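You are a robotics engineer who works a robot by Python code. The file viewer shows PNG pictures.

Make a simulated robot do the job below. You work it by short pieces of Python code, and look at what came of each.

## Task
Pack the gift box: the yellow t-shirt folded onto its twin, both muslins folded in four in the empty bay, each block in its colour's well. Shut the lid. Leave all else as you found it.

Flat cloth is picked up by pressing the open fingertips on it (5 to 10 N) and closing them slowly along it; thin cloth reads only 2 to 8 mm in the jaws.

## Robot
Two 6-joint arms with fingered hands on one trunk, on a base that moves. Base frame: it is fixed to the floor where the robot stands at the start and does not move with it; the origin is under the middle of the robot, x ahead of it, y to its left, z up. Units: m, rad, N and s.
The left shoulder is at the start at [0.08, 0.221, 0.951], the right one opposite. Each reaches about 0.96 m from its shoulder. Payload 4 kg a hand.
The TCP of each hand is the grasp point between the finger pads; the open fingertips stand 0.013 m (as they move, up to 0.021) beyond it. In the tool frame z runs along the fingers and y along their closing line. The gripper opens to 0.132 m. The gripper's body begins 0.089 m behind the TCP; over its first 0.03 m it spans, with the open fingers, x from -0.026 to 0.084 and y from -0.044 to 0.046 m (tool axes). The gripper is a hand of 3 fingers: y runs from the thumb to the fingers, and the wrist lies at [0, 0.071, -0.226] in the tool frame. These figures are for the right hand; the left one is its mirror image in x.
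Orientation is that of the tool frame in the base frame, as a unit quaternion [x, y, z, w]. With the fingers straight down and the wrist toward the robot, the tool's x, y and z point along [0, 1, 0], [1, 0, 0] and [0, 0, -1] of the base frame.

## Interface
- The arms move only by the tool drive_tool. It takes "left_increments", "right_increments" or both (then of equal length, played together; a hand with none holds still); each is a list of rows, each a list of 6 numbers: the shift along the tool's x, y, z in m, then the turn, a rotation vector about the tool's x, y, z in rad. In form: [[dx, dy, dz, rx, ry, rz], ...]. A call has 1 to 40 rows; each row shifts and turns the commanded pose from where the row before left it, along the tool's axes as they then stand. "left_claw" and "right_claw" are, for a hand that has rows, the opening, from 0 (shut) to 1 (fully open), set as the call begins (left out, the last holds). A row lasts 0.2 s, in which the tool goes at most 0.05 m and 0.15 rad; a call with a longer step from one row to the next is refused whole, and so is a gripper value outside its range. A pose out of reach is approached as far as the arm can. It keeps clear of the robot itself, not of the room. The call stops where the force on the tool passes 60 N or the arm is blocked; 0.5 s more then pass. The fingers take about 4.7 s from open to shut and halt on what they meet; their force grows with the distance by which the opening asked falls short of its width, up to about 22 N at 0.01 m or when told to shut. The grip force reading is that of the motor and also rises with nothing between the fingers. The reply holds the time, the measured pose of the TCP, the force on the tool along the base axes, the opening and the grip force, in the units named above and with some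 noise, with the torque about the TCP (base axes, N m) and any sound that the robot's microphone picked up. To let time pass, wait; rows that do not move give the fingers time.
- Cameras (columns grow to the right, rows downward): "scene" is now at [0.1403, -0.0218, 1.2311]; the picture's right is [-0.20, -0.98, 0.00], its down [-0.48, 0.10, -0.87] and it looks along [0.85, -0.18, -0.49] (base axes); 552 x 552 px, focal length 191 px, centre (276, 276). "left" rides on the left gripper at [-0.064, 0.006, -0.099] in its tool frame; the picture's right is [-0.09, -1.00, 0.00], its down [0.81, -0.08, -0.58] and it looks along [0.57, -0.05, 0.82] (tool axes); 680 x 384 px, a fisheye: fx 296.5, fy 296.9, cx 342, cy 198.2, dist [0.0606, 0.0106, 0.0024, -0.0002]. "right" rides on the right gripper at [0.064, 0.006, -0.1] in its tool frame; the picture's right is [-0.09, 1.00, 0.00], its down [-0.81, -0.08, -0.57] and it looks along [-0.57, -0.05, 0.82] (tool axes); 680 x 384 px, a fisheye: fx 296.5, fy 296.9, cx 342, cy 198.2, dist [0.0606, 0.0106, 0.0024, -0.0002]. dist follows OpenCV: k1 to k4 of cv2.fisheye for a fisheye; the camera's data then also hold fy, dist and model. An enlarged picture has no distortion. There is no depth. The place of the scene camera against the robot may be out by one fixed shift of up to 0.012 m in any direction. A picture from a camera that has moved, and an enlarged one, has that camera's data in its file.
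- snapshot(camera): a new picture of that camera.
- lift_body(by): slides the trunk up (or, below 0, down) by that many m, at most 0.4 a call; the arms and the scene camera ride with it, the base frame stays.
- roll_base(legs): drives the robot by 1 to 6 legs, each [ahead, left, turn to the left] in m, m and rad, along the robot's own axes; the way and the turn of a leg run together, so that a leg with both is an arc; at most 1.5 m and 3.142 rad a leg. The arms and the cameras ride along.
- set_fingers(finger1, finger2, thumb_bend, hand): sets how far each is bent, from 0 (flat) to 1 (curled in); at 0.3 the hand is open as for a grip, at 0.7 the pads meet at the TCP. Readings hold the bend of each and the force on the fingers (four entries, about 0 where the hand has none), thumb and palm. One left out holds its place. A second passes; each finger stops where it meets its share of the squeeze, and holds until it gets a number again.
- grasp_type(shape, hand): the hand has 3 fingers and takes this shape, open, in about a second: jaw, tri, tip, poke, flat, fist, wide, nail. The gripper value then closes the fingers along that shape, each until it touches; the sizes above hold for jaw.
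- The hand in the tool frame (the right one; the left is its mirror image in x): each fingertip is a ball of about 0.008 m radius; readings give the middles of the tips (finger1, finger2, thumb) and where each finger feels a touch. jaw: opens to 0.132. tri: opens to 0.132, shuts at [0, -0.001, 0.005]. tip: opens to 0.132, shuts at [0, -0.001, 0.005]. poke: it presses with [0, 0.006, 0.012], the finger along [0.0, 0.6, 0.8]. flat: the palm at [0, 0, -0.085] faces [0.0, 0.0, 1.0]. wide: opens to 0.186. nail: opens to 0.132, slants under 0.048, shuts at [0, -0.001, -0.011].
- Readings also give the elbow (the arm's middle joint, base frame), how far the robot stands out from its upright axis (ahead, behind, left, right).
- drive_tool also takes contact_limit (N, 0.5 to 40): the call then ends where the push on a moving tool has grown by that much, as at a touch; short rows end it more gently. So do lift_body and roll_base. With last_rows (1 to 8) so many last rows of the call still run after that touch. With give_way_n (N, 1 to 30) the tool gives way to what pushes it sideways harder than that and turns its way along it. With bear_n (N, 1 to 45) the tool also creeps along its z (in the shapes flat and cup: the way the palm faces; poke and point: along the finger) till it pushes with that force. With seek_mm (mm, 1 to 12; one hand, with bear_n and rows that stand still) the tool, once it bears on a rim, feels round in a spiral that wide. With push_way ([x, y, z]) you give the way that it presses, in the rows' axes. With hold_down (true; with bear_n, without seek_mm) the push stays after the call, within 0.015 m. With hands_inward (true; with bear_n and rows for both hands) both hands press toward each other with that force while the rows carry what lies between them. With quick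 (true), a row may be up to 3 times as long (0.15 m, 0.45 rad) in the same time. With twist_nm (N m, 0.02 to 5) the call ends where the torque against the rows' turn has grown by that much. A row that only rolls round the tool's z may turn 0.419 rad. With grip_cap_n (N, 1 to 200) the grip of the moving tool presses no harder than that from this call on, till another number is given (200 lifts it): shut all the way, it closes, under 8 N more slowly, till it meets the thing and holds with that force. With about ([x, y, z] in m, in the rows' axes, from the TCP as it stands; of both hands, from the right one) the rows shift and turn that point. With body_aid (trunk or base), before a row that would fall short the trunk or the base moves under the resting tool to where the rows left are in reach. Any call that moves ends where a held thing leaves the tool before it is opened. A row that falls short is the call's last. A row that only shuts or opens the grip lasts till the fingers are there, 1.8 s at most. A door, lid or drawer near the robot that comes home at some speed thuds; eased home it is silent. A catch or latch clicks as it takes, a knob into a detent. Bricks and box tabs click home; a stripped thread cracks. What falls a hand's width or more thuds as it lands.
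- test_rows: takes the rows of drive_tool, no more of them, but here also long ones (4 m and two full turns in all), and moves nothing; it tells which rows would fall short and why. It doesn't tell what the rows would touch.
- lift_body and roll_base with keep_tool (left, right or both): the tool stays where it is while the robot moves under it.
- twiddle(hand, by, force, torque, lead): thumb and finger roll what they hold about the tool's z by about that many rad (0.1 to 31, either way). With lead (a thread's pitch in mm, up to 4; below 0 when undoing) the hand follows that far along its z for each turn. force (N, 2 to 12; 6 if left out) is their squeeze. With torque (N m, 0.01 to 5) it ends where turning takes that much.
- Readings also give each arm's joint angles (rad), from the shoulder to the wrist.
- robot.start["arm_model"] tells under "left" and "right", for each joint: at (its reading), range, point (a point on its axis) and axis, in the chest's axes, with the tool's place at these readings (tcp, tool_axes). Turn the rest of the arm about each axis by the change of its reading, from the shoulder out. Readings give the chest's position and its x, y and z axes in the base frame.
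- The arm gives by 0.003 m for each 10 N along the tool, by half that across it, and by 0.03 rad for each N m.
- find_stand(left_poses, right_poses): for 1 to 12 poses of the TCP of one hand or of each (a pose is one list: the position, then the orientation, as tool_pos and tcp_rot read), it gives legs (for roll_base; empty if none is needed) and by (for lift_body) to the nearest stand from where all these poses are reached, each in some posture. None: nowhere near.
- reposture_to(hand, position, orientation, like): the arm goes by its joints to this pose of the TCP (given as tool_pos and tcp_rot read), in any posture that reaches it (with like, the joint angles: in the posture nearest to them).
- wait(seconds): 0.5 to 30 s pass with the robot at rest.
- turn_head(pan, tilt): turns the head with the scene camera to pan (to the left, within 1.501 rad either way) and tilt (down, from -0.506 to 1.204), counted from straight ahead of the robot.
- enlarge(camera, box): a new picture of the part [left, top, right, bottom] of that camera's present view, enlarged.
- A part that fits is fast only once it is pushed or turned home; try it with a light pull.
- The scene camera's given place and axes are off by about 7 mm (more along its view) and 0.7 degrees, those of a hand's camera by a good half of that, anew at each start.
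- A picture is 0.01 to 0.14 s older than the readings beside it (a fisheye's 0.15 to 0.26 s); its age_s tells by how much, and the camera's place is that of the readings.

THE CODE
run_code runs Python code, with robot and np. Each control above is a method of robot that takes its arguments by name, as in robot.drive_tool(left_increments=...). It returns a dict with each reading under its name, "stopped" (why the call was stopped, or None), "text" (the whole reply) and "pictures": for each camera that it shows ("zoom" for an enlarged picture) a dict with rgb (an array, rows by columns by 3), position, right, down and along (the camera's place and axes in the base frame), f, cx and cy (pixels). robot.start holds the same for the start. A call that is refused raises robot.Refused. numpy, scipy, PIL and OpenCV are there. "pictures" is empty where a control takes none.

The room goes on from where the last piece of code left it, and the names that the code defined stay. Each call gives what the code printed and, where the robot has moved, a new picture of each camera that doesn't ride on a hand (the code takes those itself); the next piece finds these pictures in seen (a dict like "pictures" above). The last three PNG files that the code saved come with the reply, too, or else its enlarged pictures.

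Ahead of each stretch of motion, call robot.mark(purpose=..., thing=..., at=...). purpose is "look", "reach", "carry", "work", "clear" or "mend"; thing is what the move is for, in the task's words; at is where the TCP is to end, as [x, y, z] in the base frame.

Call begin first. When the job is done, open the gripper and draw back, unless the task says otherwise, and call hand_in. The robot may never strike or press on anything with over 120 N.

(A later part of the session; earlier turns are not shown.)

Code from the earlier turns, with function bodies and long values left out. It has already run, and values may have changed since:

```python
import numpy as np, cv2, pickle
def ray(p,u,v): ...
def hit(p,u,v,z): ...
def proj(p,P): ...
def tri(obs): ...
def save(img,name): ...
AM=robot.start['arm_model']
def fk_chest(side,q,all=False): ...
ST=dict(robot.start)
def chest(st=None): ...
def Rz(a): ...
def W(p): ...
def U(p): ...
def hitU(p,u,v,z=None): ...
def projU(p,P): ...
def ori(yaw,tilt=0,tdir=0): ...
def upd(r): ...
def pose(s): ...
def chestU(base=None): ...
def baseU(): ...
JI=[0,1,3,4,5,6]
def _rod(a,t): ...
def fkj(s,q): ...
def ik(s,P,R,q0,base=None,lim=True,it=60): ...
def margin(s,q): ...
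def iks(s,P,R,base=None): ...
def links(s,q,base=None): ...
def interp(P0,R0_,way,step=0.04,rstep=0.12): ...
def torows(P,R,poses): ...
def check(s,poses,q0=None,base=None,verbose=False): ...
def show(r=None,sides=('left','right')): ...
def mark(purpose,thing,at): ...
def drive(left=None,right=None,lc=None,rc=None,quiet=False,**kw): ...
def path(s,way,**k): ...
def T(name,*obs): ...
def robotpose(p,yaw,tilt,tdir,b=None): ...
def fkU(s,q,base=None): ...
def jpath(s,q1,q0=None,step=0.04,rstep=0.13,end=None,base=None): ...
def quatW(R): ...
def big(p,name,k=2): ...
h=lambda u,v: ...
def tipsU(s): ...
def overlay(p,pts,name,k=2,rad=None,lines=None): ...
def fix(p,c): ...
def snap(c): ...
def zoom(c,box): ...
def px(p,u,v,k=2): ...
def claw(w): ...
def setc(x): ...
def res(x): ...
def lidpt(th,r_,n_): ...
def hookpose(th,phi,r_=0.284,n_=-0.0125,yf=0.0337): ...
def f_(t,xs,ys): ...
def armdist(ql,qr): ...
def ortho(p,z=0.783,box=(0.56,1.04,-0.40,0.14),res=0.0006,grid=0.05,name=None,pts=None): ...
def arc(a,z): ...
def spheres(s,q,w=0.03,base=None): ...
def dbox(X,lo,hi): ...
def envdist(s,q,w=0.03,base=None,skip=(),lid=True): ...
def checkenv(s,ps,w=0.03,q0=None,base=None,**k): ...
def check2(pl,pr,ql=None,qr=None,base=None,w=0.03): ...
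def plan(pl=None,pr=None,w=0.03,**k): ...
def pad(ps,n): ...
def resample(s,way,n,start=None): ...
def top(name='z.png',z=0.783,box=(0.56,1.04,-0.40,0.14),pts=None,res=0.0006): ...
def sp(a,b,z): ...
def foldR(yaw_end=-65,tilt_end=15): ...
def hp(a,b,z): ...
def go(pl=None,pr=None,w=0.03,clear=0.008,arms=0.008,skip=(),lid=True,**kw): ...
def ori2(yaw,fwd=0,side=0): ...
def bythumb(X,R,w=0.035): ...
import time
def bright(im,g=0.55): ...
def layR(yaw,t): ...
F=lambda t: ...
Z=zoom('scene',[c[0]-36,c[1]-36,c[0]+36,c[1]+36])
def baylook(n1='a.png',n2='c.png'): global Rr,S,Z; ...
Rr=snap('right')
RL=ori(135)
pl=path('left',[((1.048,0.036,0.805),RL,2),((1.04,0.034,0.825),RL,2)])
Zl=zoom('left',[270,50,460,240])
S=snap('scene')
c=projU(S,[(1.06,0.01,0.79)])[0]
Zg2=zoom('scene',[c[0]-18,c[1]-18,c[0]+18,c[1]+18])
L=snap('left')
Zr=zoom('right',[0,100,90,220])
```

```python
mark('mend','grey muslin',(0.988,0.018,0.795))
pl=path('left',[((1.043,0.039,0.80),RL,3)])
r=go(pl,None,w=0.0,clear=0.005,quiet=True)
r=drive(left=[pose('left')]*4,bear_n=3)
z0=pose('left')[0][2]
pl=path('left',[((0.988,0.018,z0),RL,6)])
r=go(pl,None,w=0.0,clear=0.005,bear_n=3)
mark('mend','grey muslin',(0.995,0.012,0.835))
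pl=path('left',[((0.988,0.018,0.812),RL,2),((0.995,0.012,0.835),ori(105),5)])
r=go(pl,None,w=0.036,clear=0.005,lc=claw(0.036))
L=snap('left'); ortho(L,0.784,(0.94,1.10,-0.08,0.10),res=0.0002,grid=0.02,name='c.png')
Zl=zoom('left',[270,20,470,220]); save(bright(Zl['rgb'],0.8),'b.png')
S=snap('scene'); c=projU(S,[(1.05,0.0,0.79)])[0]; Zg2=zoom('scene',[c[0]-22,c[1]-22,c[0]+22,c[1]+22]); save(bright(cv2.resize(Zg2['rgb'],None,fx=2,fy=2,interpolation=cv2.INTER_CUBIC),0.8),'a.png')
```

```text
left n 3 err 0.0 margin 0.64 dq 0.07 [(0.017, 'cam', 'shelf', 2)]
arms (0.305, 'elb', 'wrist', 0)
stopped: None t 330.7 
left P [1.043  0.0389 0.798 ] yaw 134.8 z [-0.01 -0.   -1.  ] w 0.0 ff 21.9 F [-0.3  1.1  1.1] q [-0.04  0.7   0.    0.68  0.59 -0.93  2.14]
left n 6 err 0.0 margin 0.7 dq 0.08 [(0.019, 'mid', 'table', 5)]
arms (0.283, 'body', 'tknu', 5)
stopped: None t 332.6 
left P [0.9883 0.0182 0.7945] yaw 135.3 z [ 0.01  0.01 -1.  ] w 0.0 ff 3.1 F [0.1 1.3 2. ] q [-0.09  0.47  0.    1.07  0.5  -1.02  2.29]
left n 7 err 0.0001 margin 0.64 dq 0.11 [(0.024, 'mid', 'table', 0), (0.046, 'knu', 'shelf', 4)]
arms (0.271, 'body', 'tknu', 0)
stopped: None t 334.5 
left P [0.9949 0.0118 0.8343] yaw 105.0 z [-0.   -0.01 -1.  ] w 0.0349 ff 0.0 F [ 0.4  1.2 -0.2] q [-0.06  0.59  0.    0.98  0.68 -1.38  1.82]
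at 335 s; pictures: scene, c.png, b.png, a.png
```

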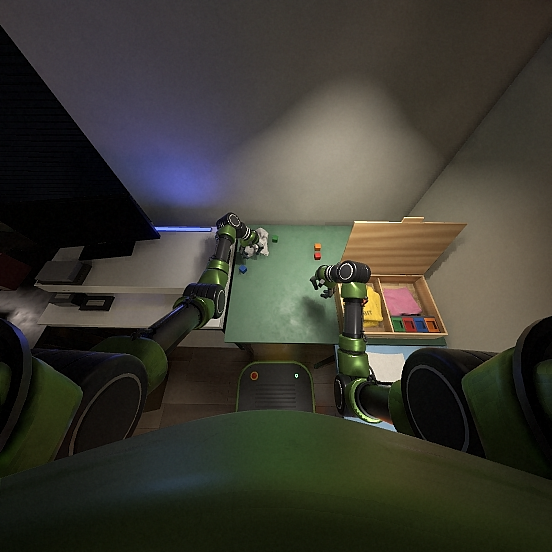

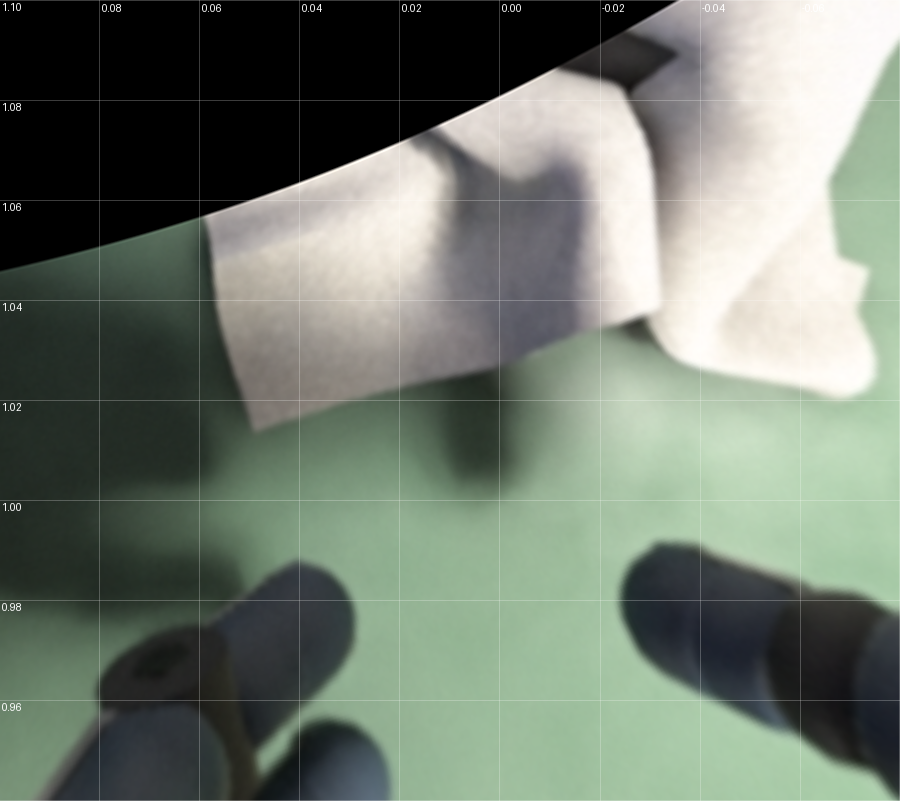

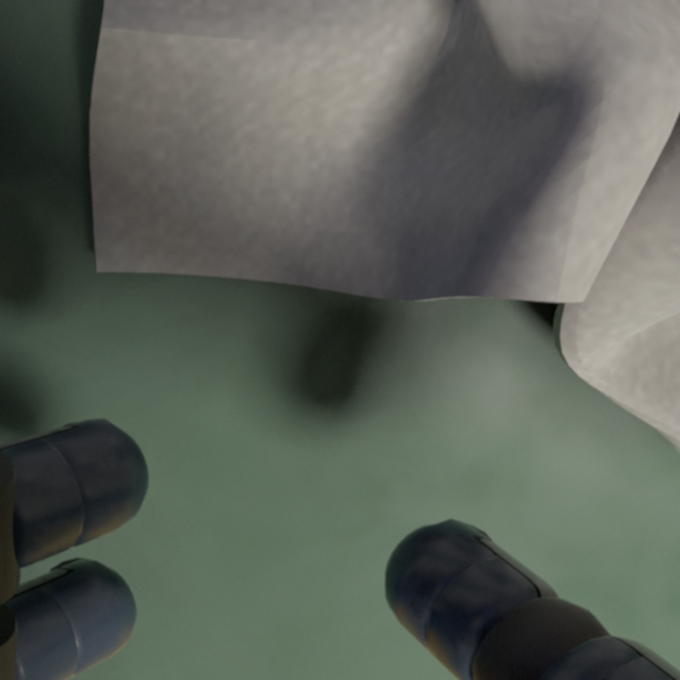

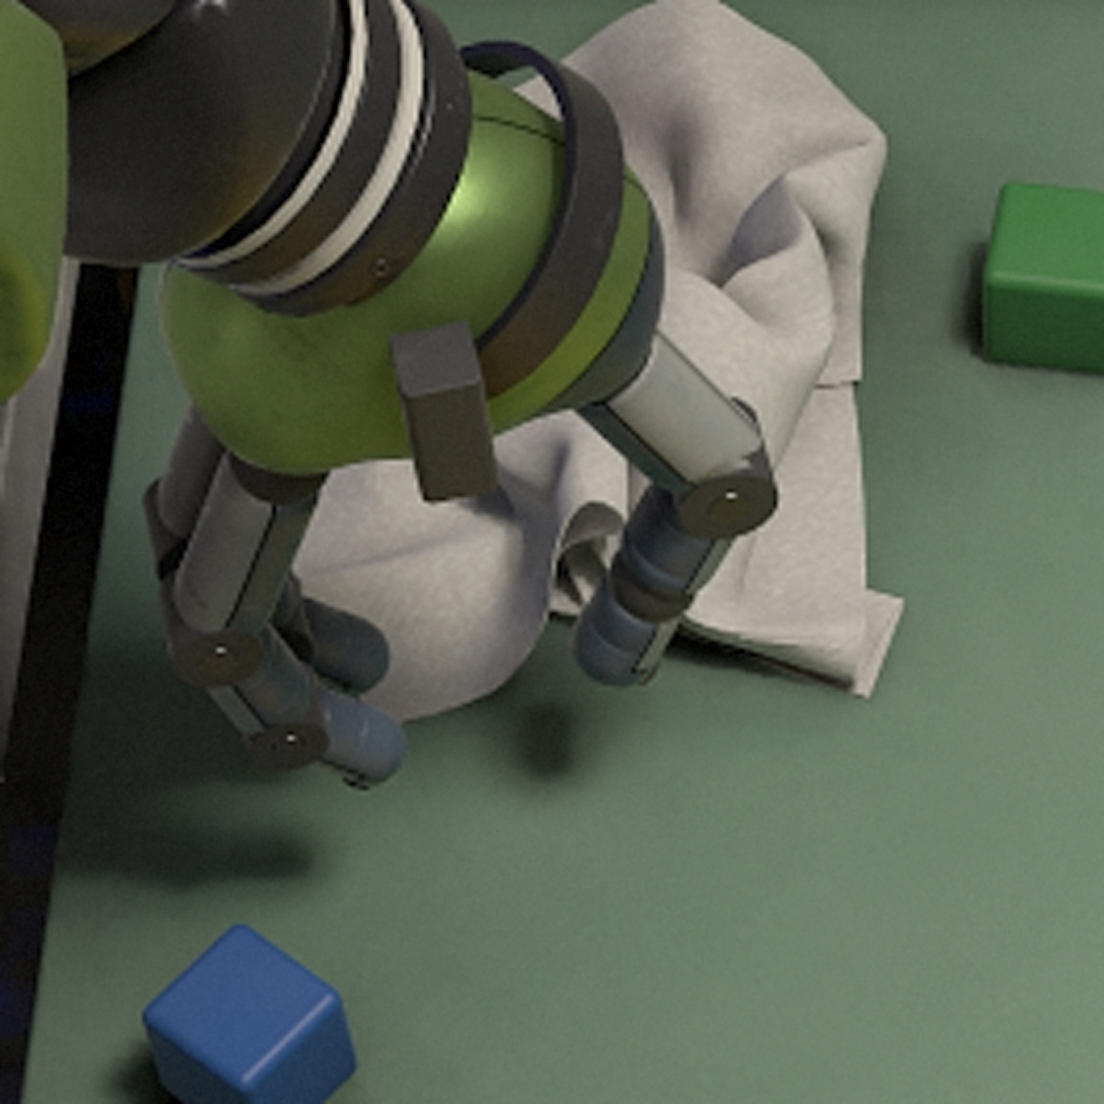

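```python
RL=ori(127); yv=RL[:,1]; Pt=np.array([1.0315,0.040,0.798])-0.0235*yv
mark('mend','grey muslin',Pt); print(Pt)
pl=path('left',[(Pt+0.01*yv+[0,0,0.032],RL,4),(Pt+0.004*yv+[0,0,0.008],RL,3),(Pt,RL,2)])
r=go(pl,None,w=0.03,clear=0.005,lc=claw(0.03))
r=drive(left=[pose('left')]*6,bear_n=7)
print(tipsU('left'))
Zl=zoom('left',[260,80,450,270]); save(bright(Zl['rgb'],0.8),'b.png')
S=snap('scene'); c=projU(S,[(1.06,0.01,0.79)])[0]; Zg2=zoom('scene',[c[0]-18,c[1]-18,c[0]+18,c[1]+18]); save(bright(cv2.resize(Zg2['rgb'],None,fx=2,fy=2,interpolation=cv2.INTER_CUBIC),0.8),'a.png')
```

```text
[1.0456 0.0212 0.798 ]
left n 9 err 0.0 margin 0.5 dq 0.08 [(0.019, 'mid', 'table', 8), (0.033, 'cam', 'shelf', 3)]
arms (0.286, 'body', 'tknu', 0)
stopped: None t 337.4 
left P [1.0457 0.0217 0.7985] yaw 126.7 z [-0.  0. -1.] w 0.0309 ff 0.1 F [0.5 0.9 1. ] q [-0.06  0.76  0.    0.57  0.65 -0.96  1.98]
stopped: None t 339.2 
left P [1.0468 0.0213 0.7951] yaw 126.7 z [ 0. -0. -1.] w 0.0295 ff 0.0 F [-0.9 -0.3  6.5] q [-0.06  0.78  0.    0.52  0.67 -0.93  1.96]
[[1.0427 0.0478 0.7894]
 [1.0234 0.0325 0.7905]
 [1.0602 0.0023 0.7913]]
at 339 s; pictures: scene, b.png, a.png
```

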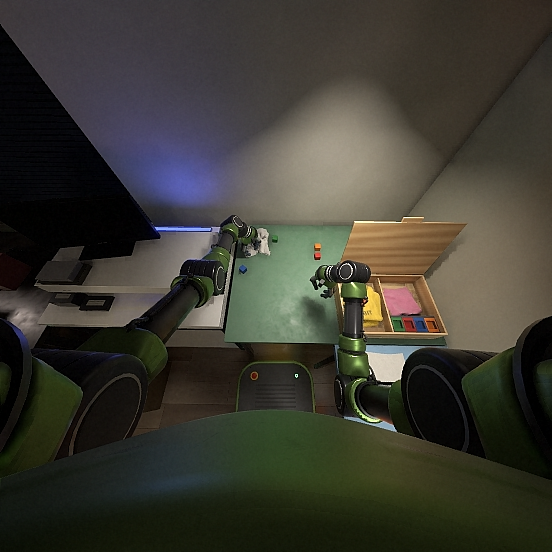

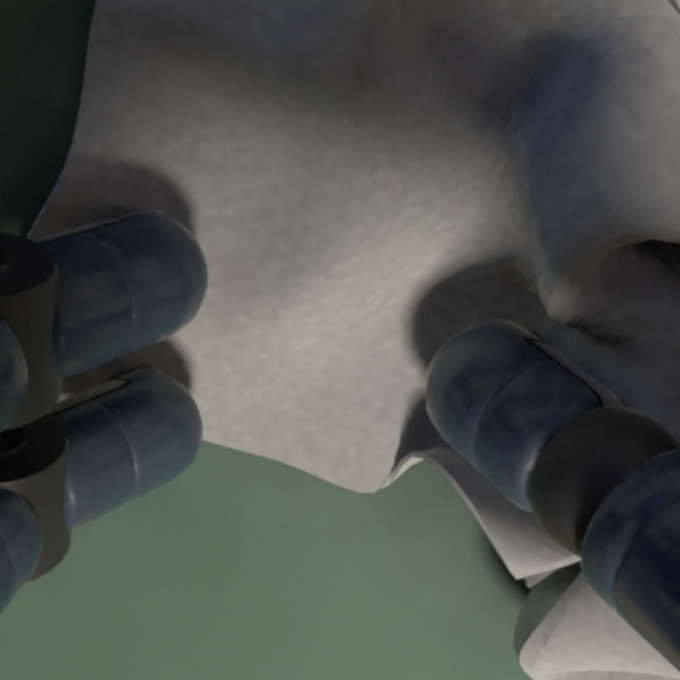

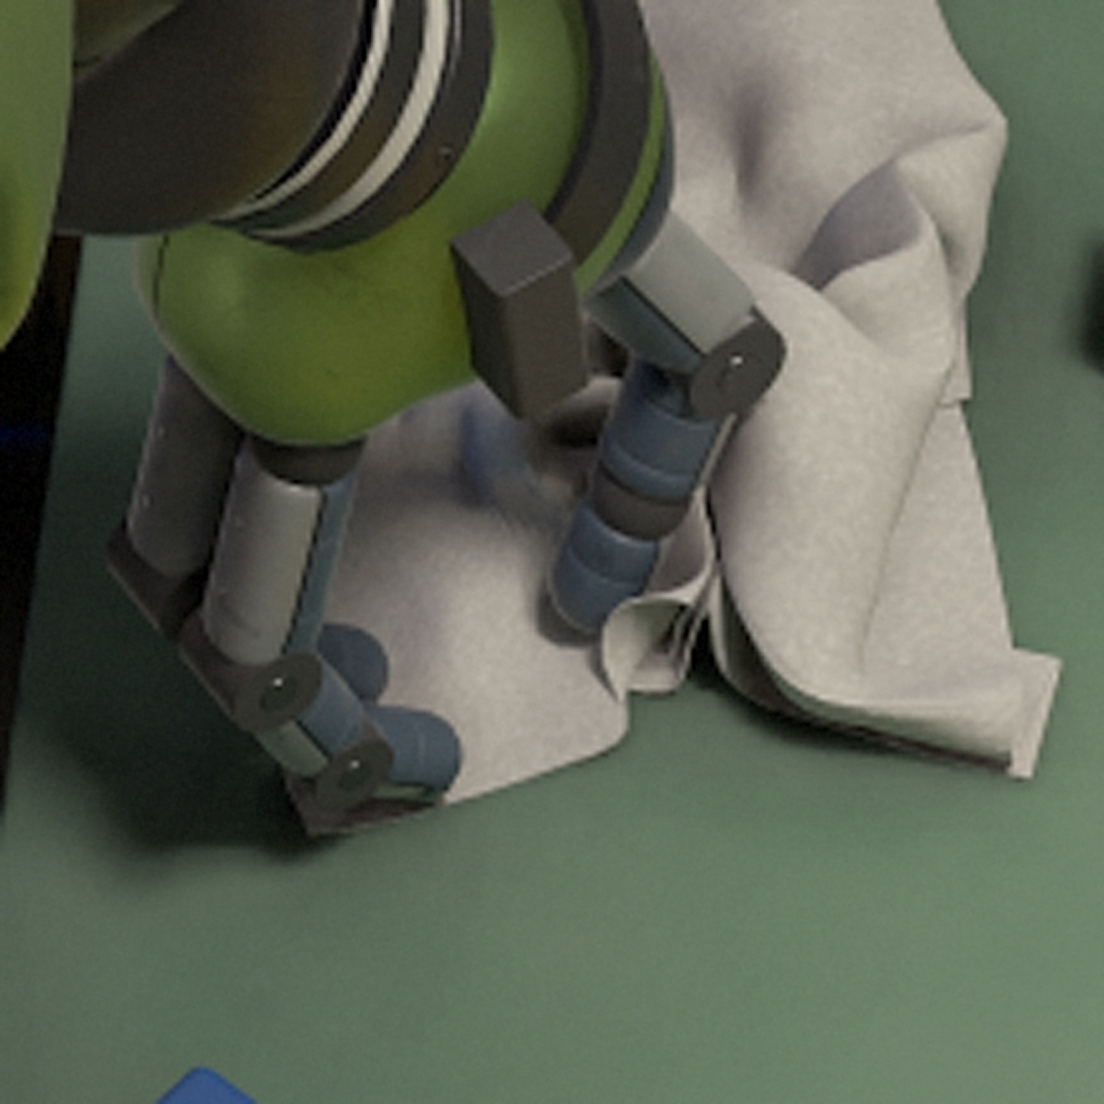

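```python
r=drive(left=[pose('left')]*8,lc=0,bear_n=7)
print(ST['left_fingertips'])
Zl=zoom('left',[260,80,450,270]); save(bright(Zl['rgb'],0.8),'b.png')
if ST['left_fingertips'][2][1]<-0.005:
    mark('carry','grey muslin',(1.035,0.018,0.83))
    pl=path('left',[((1.046,0.021,0.805),RL,2),((1.035,0.018,0.83),RL,2)])
    r=go(pl,None,w=0.0,clear=0.005); print(ST['left_fingertips'])
    Zl=zoom('left',[260,60,470,270]); save(bright(Zl['rgb'],0.8),'c.png')
S=snap('scene'); c=projU(S,[(1.06,0.01,0.79)])[0]; Zg2=zoom('scene',[c[0]-18,c[1]-18,c[0]+18,c[1]+18]); save(bright(cv2.resize(Zg2['rgb'],None,fx=2,fy=2,interpolation=cv2.INTER_CUBIC),0.8),'a.png')
```

```text
stopped: None t 343.0 
left P [1.0475 0.022  0.7946] yaw 126.7 z [-0. -0. -1.] w 0.0 ff 21.7 F [-0.5  0.9  7. ] q [-0.06  0.79  0.    0.5   0.67 -0.92  1.95]
[[-0.0124, -0.0001, 0.0037], [0.0121, 0.0027, 0.0051], [0.0001, -0.0084, 0.0029]]
left n 4 err 0.0001 margin 0.48 dq 0.14 [(0.021, 'tmid', 'table', 0), (0.044, 'cam', 'shelf', 3)]
arms (0.298, 'elb', 'wrist', 0)
stopped: None t 344.4 
left P [1.0324 0.018  0.8266] yaw 127.2 z [ 0.  0. -1.] w 0.0 ff 22.2 F [0.2 1.3 0.5] q [-0.07  0.64  0.    0.87  0.58 -1.09  2.12]
[[-0.0124, -0.0001, 0.0037], [0.0121, 0.0027, 0.0051], [0.0001, -0.0084, 0.0029]]
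at 344 s; pictures: scene, b.png, c.png, a.png
```

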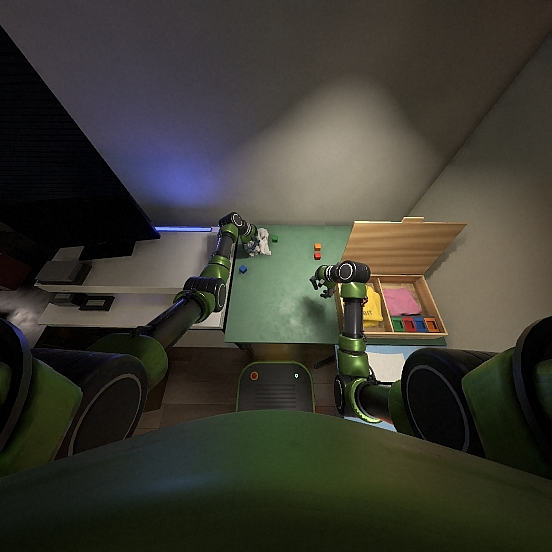

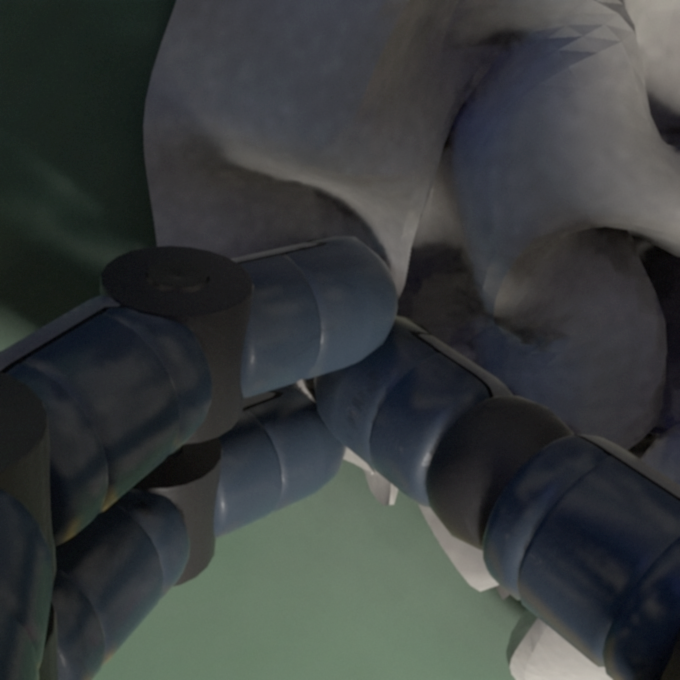

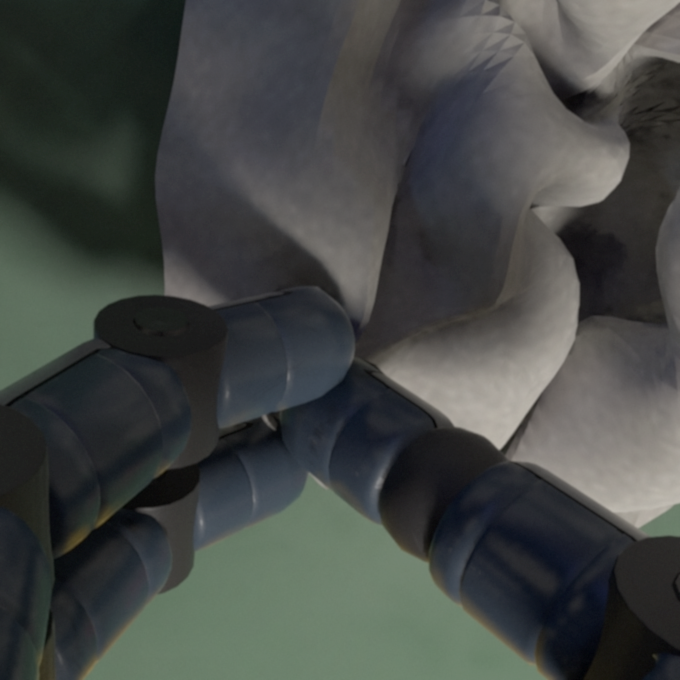

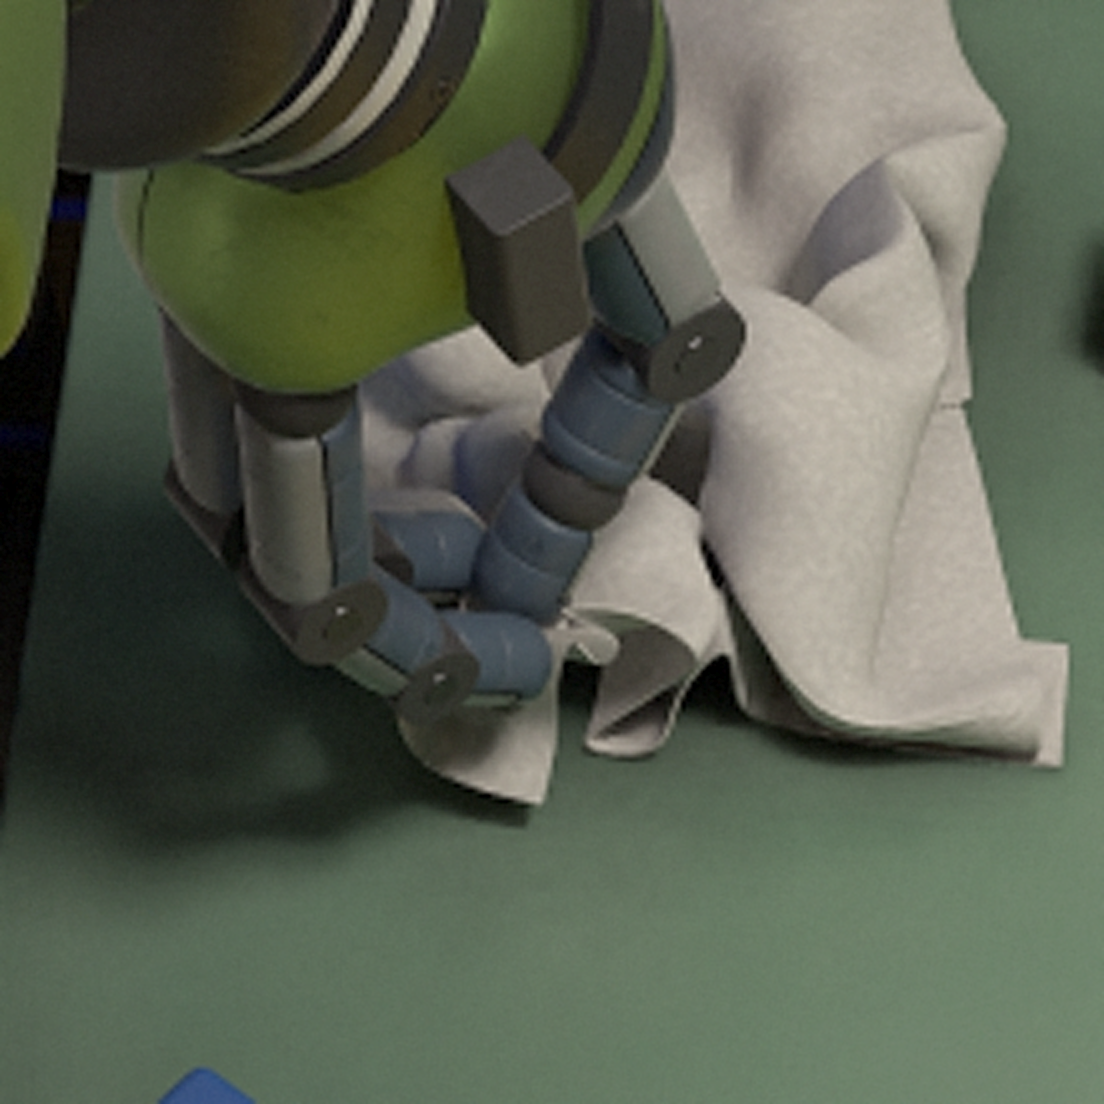

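```python
mark('carry','grey muslin',(0.88,-0.05,1.075))
pl=path('left',[((1.01,0.005,0.90),RL,3),((0.96,-0.02,0.945),ori(122),3),((0.88,-0.05,0.96),ori(115),4)])
r=go(pl,None,w=0.0)
r=upd(robot.lift_body(by=0.115)); show(r); print(baseU())
def hang(P,h=50,g=0.8):
    global S,Z,L,Rr
    S=snap('scene'); c=projU(S,[P])[0]; Z=zoom('scene',[c[0]-h,c[1]-h,c[0]+h,c[1]+h]); save(bright(cv2.resize(Z['rgb'],None,fx=2,fy=2,interpolation=cv2.INTER_CUBIC),g),'a.png')
    L=snap('left'); big(L,'b.png'); Rr=snap('right'); big(Rr,'c.png')
hang((0.92,-0.06,0.92),42)
```

```text
left n 10 err 0.0 margin 0.38 dq 0.12 [(0.053, 'cam', 'shelf', 0)]
arms (0.19, 'tknu', 'body', 9)
stopped: None t 347.0 
left P [ 0.8807 -0.0507  0.9607] yaw 115.0 z [-0.01  0.   -1.  ] w 0.0 ff 22.1 F [0.3 0.7 0.2] q [-0.22  0.32  0.    1.79  0.54 -1.64  2.39]
stopped: None t 349.0 
left P [ 0.8809 -0.0502  1.0747] yaw 115.2 z [-0.01  0.   -1.  ] w 0.0 ff 22.2 F [0.5 0.8 0.2] q [-0.22  0.32  0.    1.79  0.54 -1.63  2.39]
right P [ 0.7709 -0.2999  0.9977] yaw -130.2 z [-0. -0. -1.] w 0.0188 ff 0.0 F [ 0.  -0.1 -0.3] q [ 0.08 -0.1   0.    2.08  0.55 -1.52  2.3 ]
(np.float64(0.3173365892361912), np.float64(-0.11077102117404568), np.float64(0.43001095500736375), np.float64(1.5031))
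at 351 s; pictures: scene, a.png, b.png, c.png
```

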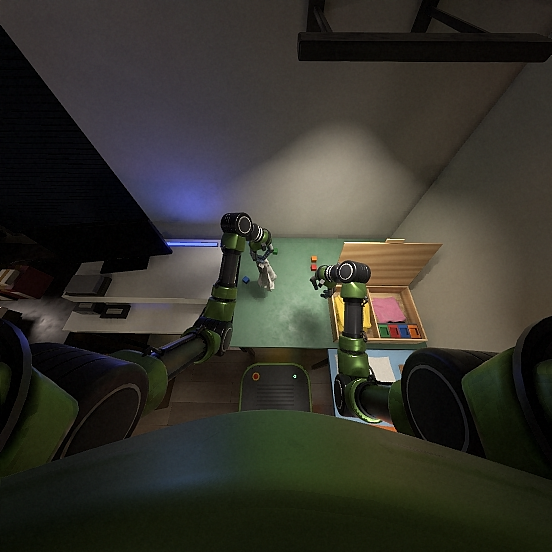

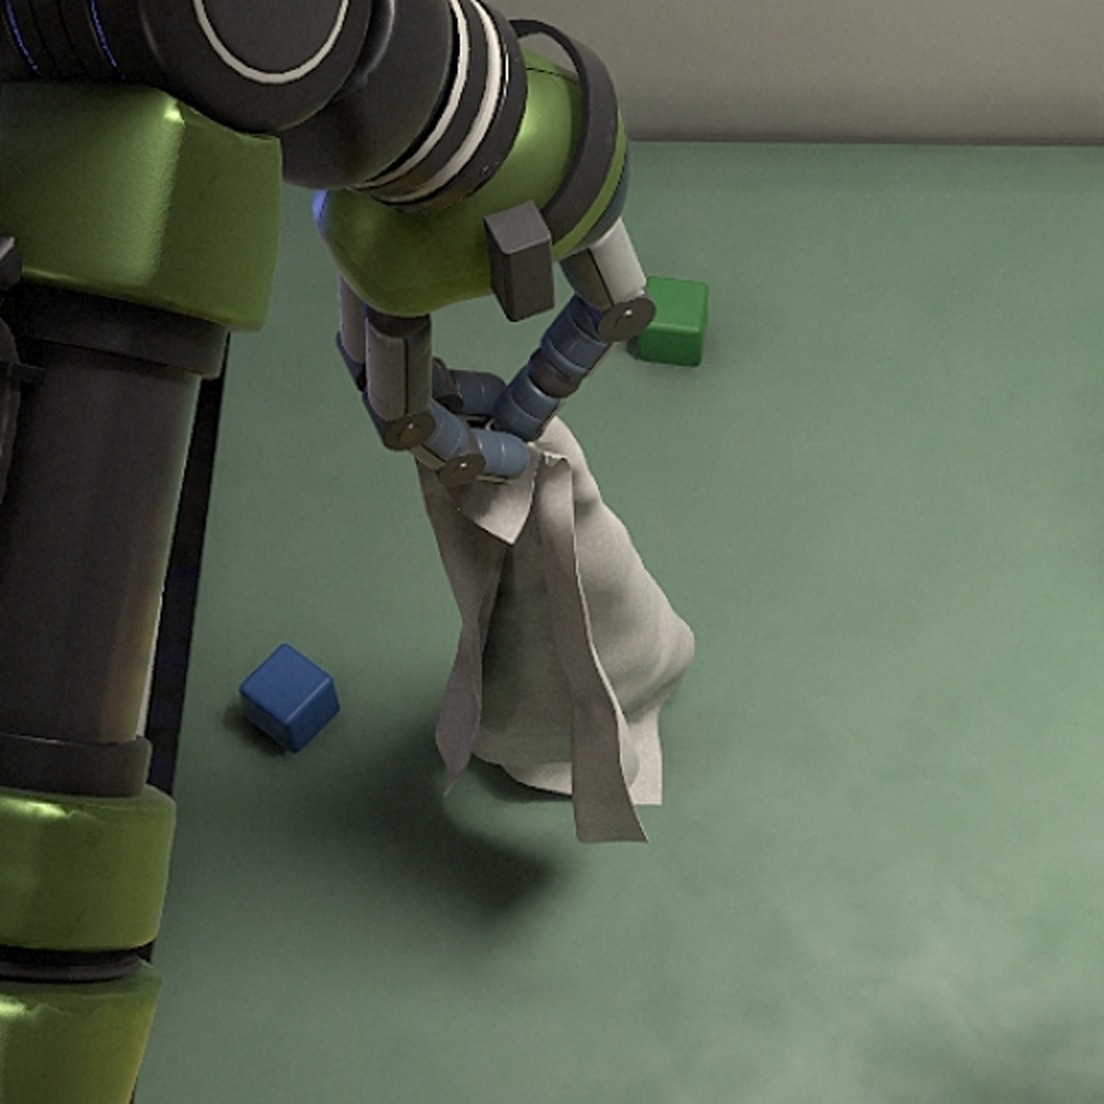

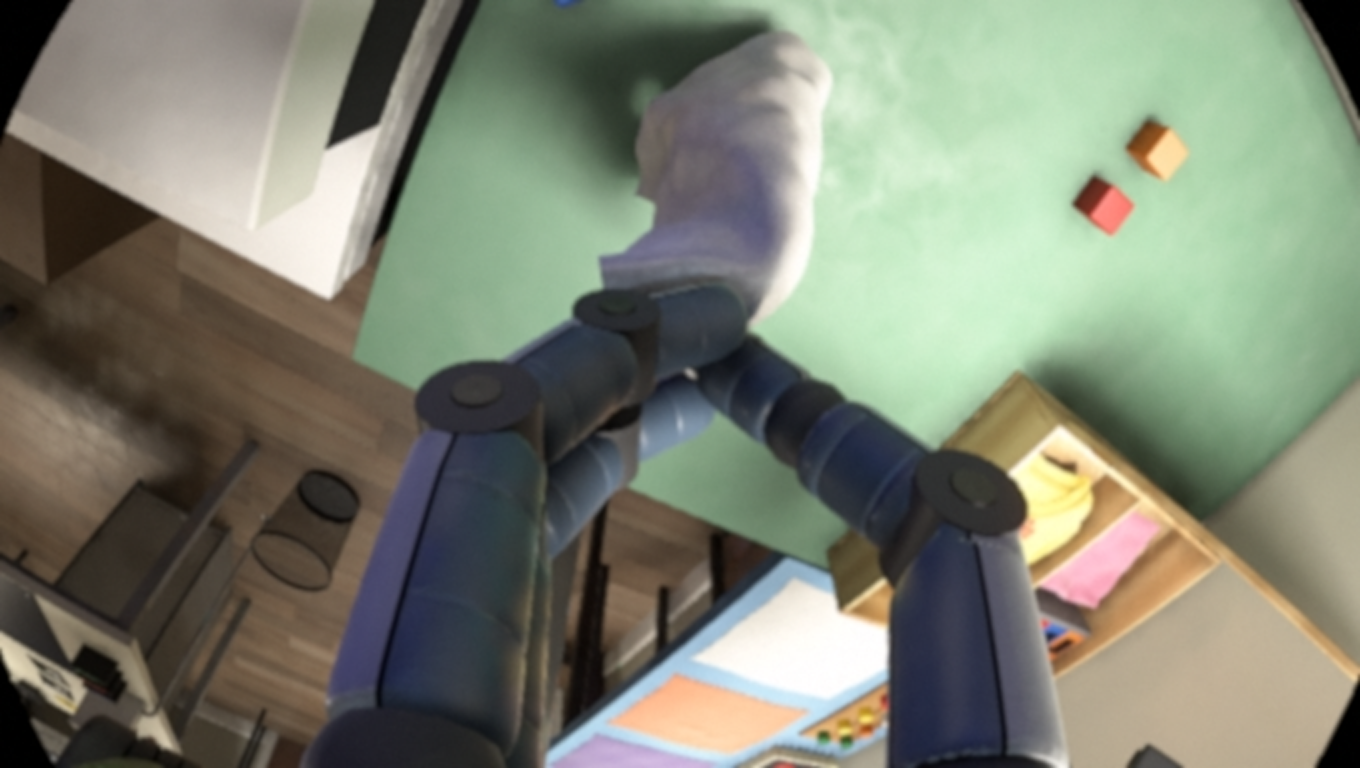

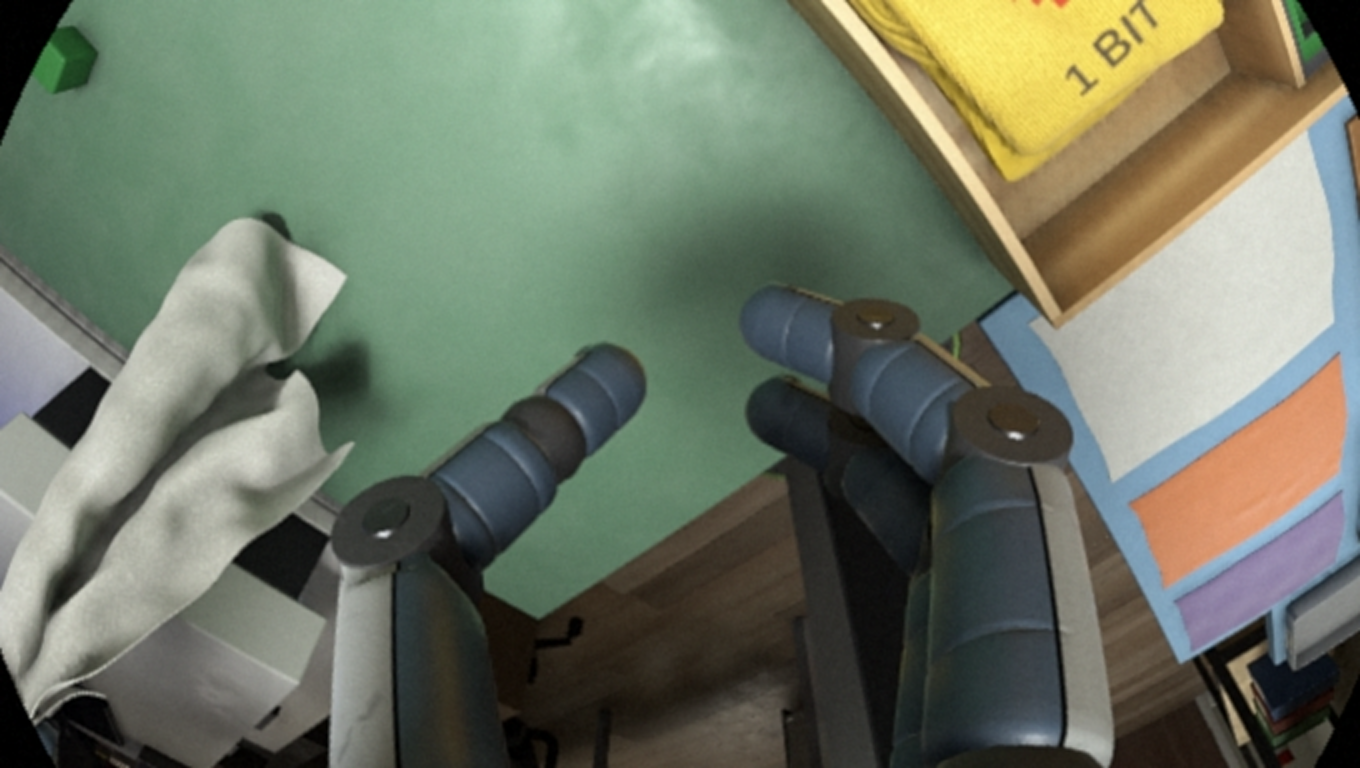

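```python
T('B',px(Z,648,842),px(Rr,353,443))
T('C',px(Z,662,805),px(Rr,346,276))
T('D',px(Z,443,797),px(L,638,196))
Zr=zoom('right',[70,150,210,290]); save(bright(Zr['rgb'],0.8),'c.png')
c=projU(S,[(0.85,-0.07,0.88)])[0]; Z3=zoom('scene',[c[0]-16,c[1]-16,c[0]+16,c[1]+16]); save(bright(cv2.resize(Z3['rgb'],None,fx=2,fy=2,interpolation=cv2.INTER_CUBIC),0.7),'a.png')
Zr2=zoom('right',[0,90,220,380]); save(bright(Zr2['rgb'],0.8),'b.png')
```

```text
B [ 0.8175 -0.0974  0.8861] [0.0007 0.0007]
C [ 0.8827 -0.1017  0.7819] [0.0009 0.0009]
D [ 0.8451 -0.0269  0.8719] [0.009 0.009]
at 352 s; pictures: c.png, a.png, b.png
```

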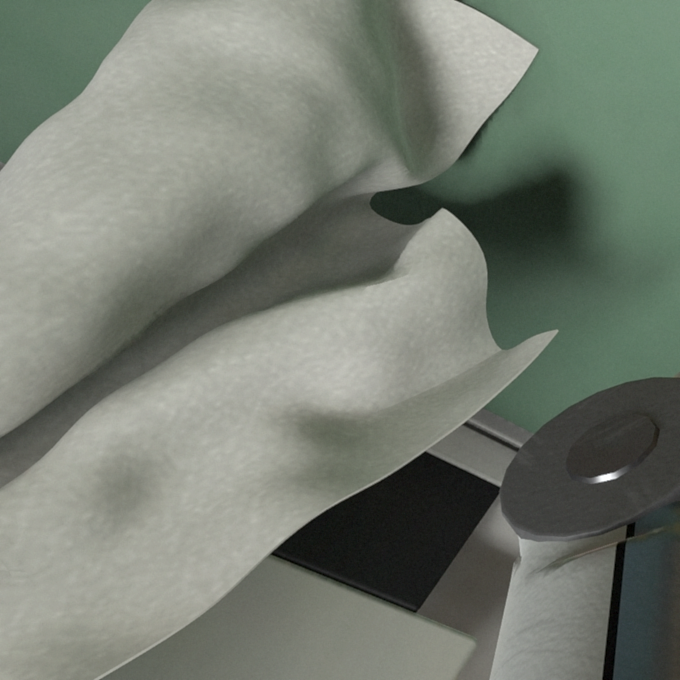

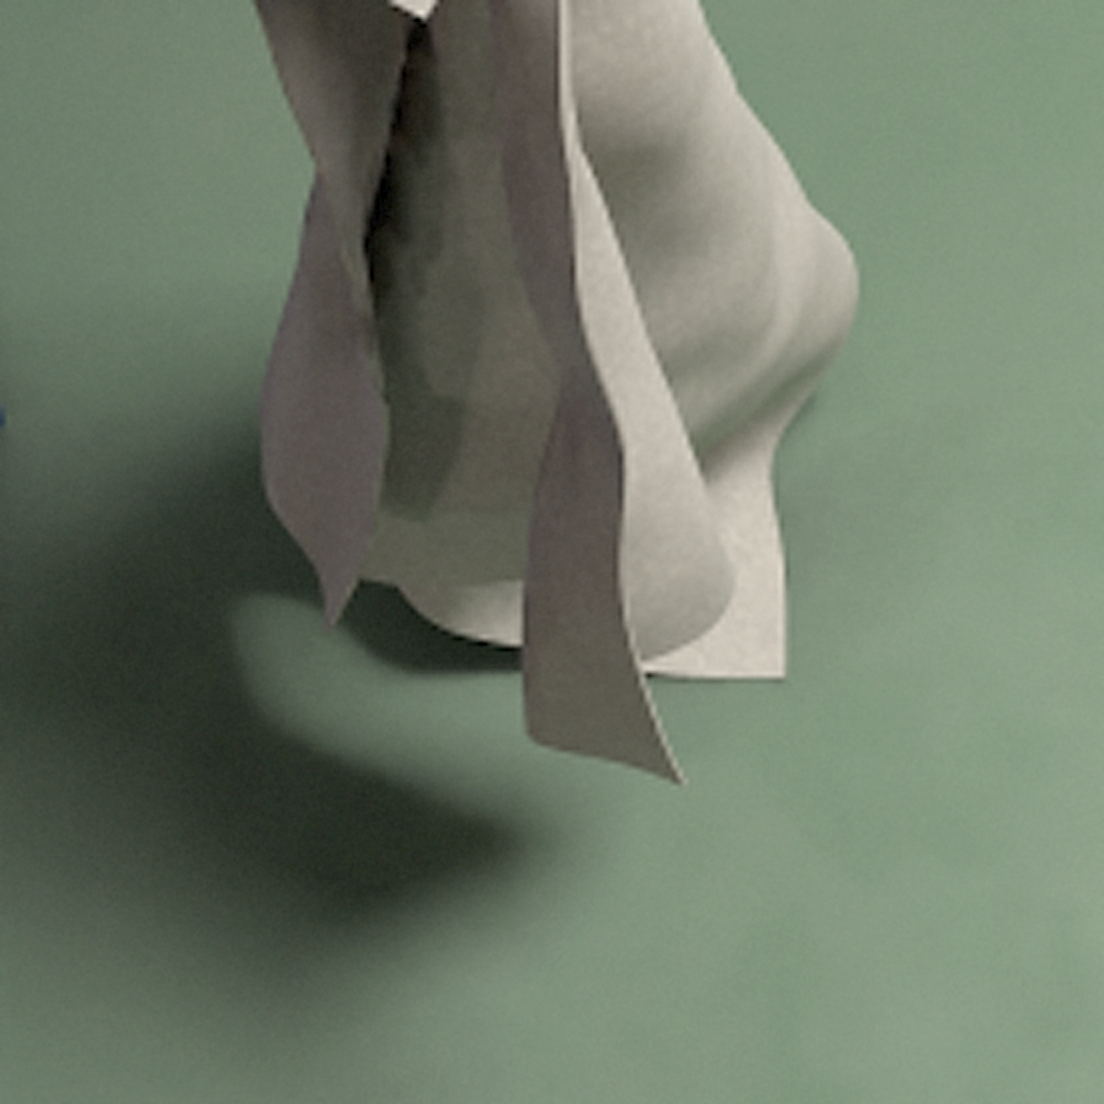

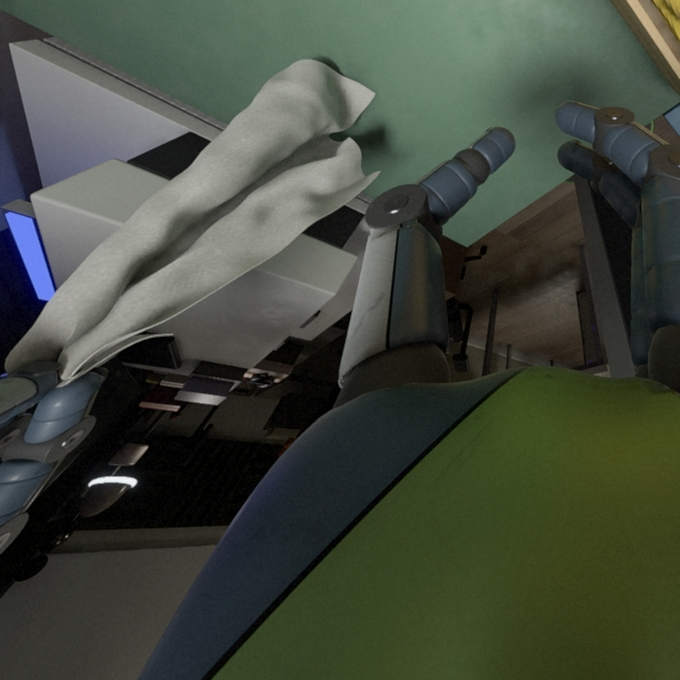

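```python
def rayU(p,u,v):
    a=hitU(p,u,v,0.7); o=U(p['position']); d=a-o; 
    if o[2]<0.7: d=-d
    return o,d/np.linalg.norm(d)
def curve3(pa,ptsA,pb,polyB,ka=1,kb=1,zr=(0.78,1.12)):
    """points of image a matched to a polyline in image b along the epipolar line"""
    poly=np.array([[(x+0.5)/kb-0.5,(y+0.5)/kb-0.5] for x,y in polyB]); dense=np.concatenate([np.linspace(a,b,40) for a,b in zip(poly,poly[1:])])
    out=[]
    for x,y in ptsA:
        q=px(pa,x,y,ka); zs=np.arange(*zr,0.0005); X0=hitU(*q,zr[0]); X1=hitU(*q,zr[1]); X=X0+(X1-X0)*((zs-zr[0])/(zr[1]-zr[0]))[:,None]
        im=projU(pb,X); d=np.linalg.norm(im[:,None]-dense[None],axis=2).min(1); i=d.argmin(); out.append(X[i]); print((x,y),X[i].round(3),'miss px %.1f'%d[i])
    return np.array(out)
AB=curve3(Z3,[(684,785),(660,720),(640,665),(620,560),(622,450),(590,350),(577,280),(570,150),(560,10)],Zr,[(558,330),(500,395),(420,455),(330,508),(272,553),(200,615),(100,678)],ka=2)
BC=curve3(Z3,[(620,760),(530,738),(700,637),(735,580)],Zr,[(558,330),(505,350),(490,335),(487,260),(470,225),(445,208)],ka=2)
```

```text
(684, 785) [ 0.815 -0.087  0.878] miss px 0.4
(660, 720) [ 0.816 -0.083  0.899] miss px 0.3
(640, 665) [ 0.819 -0.081  0.913] miss px 0.3
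(620, 560) [ 0.825 -0.078  0.935] miss px 0.4
(622, 450) [ 0.832 -0.079  0.956] miss px 0.8
(590, 350) [ 0.837 -0.075  0.978] miss px 0.6
(577, 280) [ 0.84  -0.073  0.992] miss px 1.5
(570, 150) [ 0.856 -0.072  1.001] miss px 79.3
(560, 10) [ 0.879 -0.07   1.001] miss px 230.0
(620, 760) [ 0.819 -0.077  0.877] miss px 0.7
(530, 738) [ 0.825 -0.062  0.874] miss px 0.4
(700, 637) [ 0.846 -0.088  0.867] miss px 0.1
(735, 580) [ 0.857 -0.094  0.864] miss px 0.2
at 352 s; pictures: none, as the robot has not moved
```

```python
c=projU(S,[(0.85,-0.07,0.88)])[0]
ims=[]
for k in range(3):
    Z3=zoom('scene',[c[0]-16,c[1]-16,c[0]+16,c[1]+16]); ims.append(bright(Z3['rgb'],0.7)); time.sleep(0.2)
save(np.hstack(ims),'a.png')
Zr=zoom('right',[70,150,210,290]); save(bright(Zr['rgb'],0.8),'c.png')
```

```text
at 352 s; pictures: a.png, c.png
```

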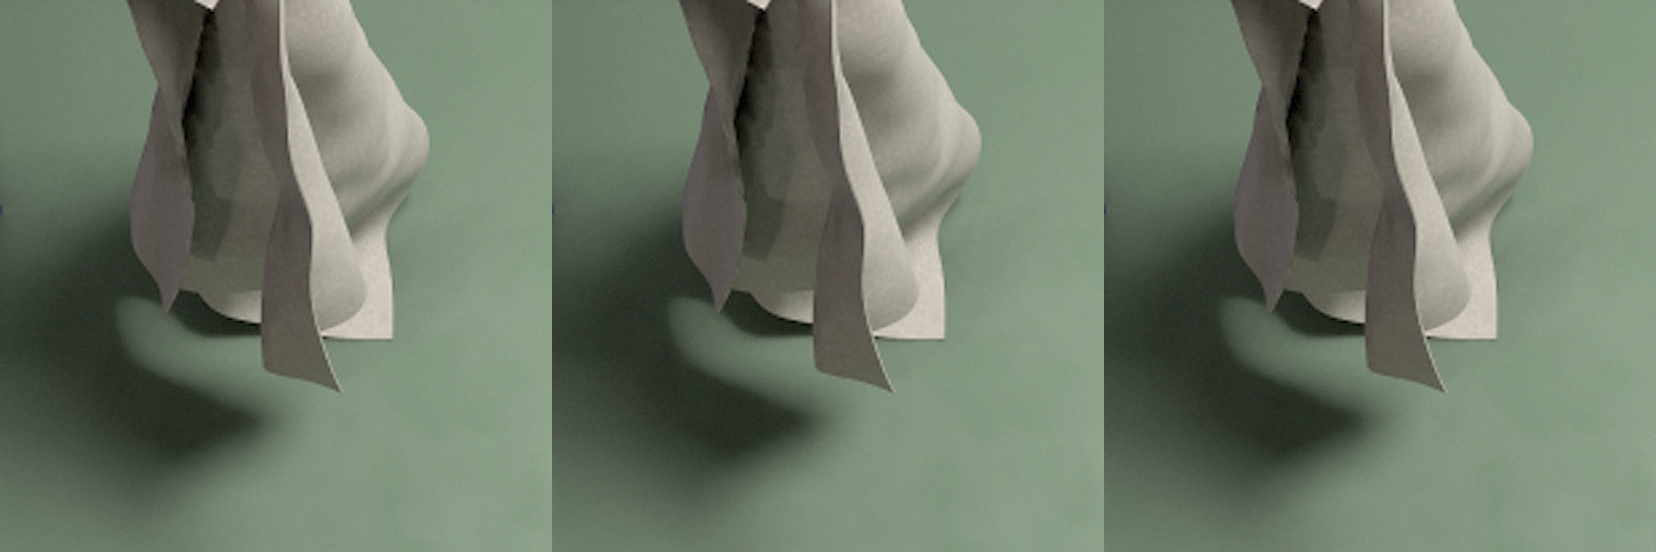

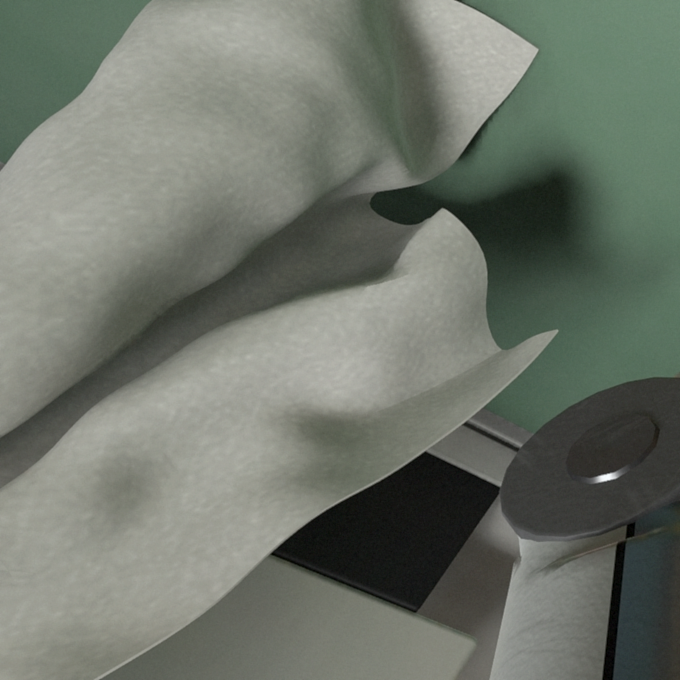

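```python
G=np.array([0.821,-0.078,0.892]); qr=np.array(ST['right_joint angles'])
print(np.array(AM['right']['range']).round(2).tolist())
for yaw in(145,165,185):
    for t in(40,60,80):
        R=ori(yaw,t,yaw-90); sol=iks('right',G,R)
        print(yaw,t,[(q.round(2)[JI].tolist(),round(margin('right',q),2)) for q in sol])
```

```text
[[-1.87, 1.87], [-1.15, 2.16], [0.0, 0.0], [0.03, 2.57], [-2.86, 2.86], [-2.01, 2.01], [-3.0, 3.0]]
145 40 [([-0.54, -0.12, 1.62, -0.63, -0.73, -1.41], np.float64(0.95)), ([-0.54, -0.12, 1.62, 2.51, 0.73, 1.74], np.float64(0.36))]
145 60 [([-0.48, -0.19, 1.5, -1.07, -0.31, -0.77], np.float64(0.96)), ([-0.48, -0.19, 1.5, 2.08, 0.31, 2.37], np.float64(0.63))]
145 80 [([-0.43, -0.15, 1.23, 0.48, 0.4, -2.11], np.float64(0.9)), ([-0.43, -0.15, 1.23, -2.66, -0.4, 1.04], np.float64(0.2))]
165 40 [([-0.38, -0.08, 1.58, 0.0, -0.56, -2.23], np.float64(0.77))]
165 60 [([-0.26, -0.11, 1.43, -2.11, 0.3, 0.1], np.float64(0.75))]
165 80 [([-0.18, -0.04, 1.12, -0.91, 0.53, -0.91], np.float64(1.08)), ([-0.18, -0.04, 1.12, 2.23, -0.53, 2.23], np.float64(0.63))]
185 40 [([-0.26, 0.01, 1.48, 0.6, -0.7, -3.0], np.float64(0.0)), ([-0.26, 0.01, 1.48, -2.54, 0.7, 0.14], np.float64(0.33))]
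185 60 [([-0.13, 0.04, 1.26, 1.27, -0.72, 2.83], np.float64(0.17)), ([-0.13, 0.04, 1.26, -1.87, 0.72, -0.31], np.float64(0.99))]
185 80 [([-0.06, 0.17, 0.86, 1.84, -0.92, 2.44], np.float64(0.56)), ([-0.06, 0.17, 0.86, -1.3, 0.92, -0.7], np.float64(0.82))]
at 352 s; pictures: none, as the robot has not moved
```

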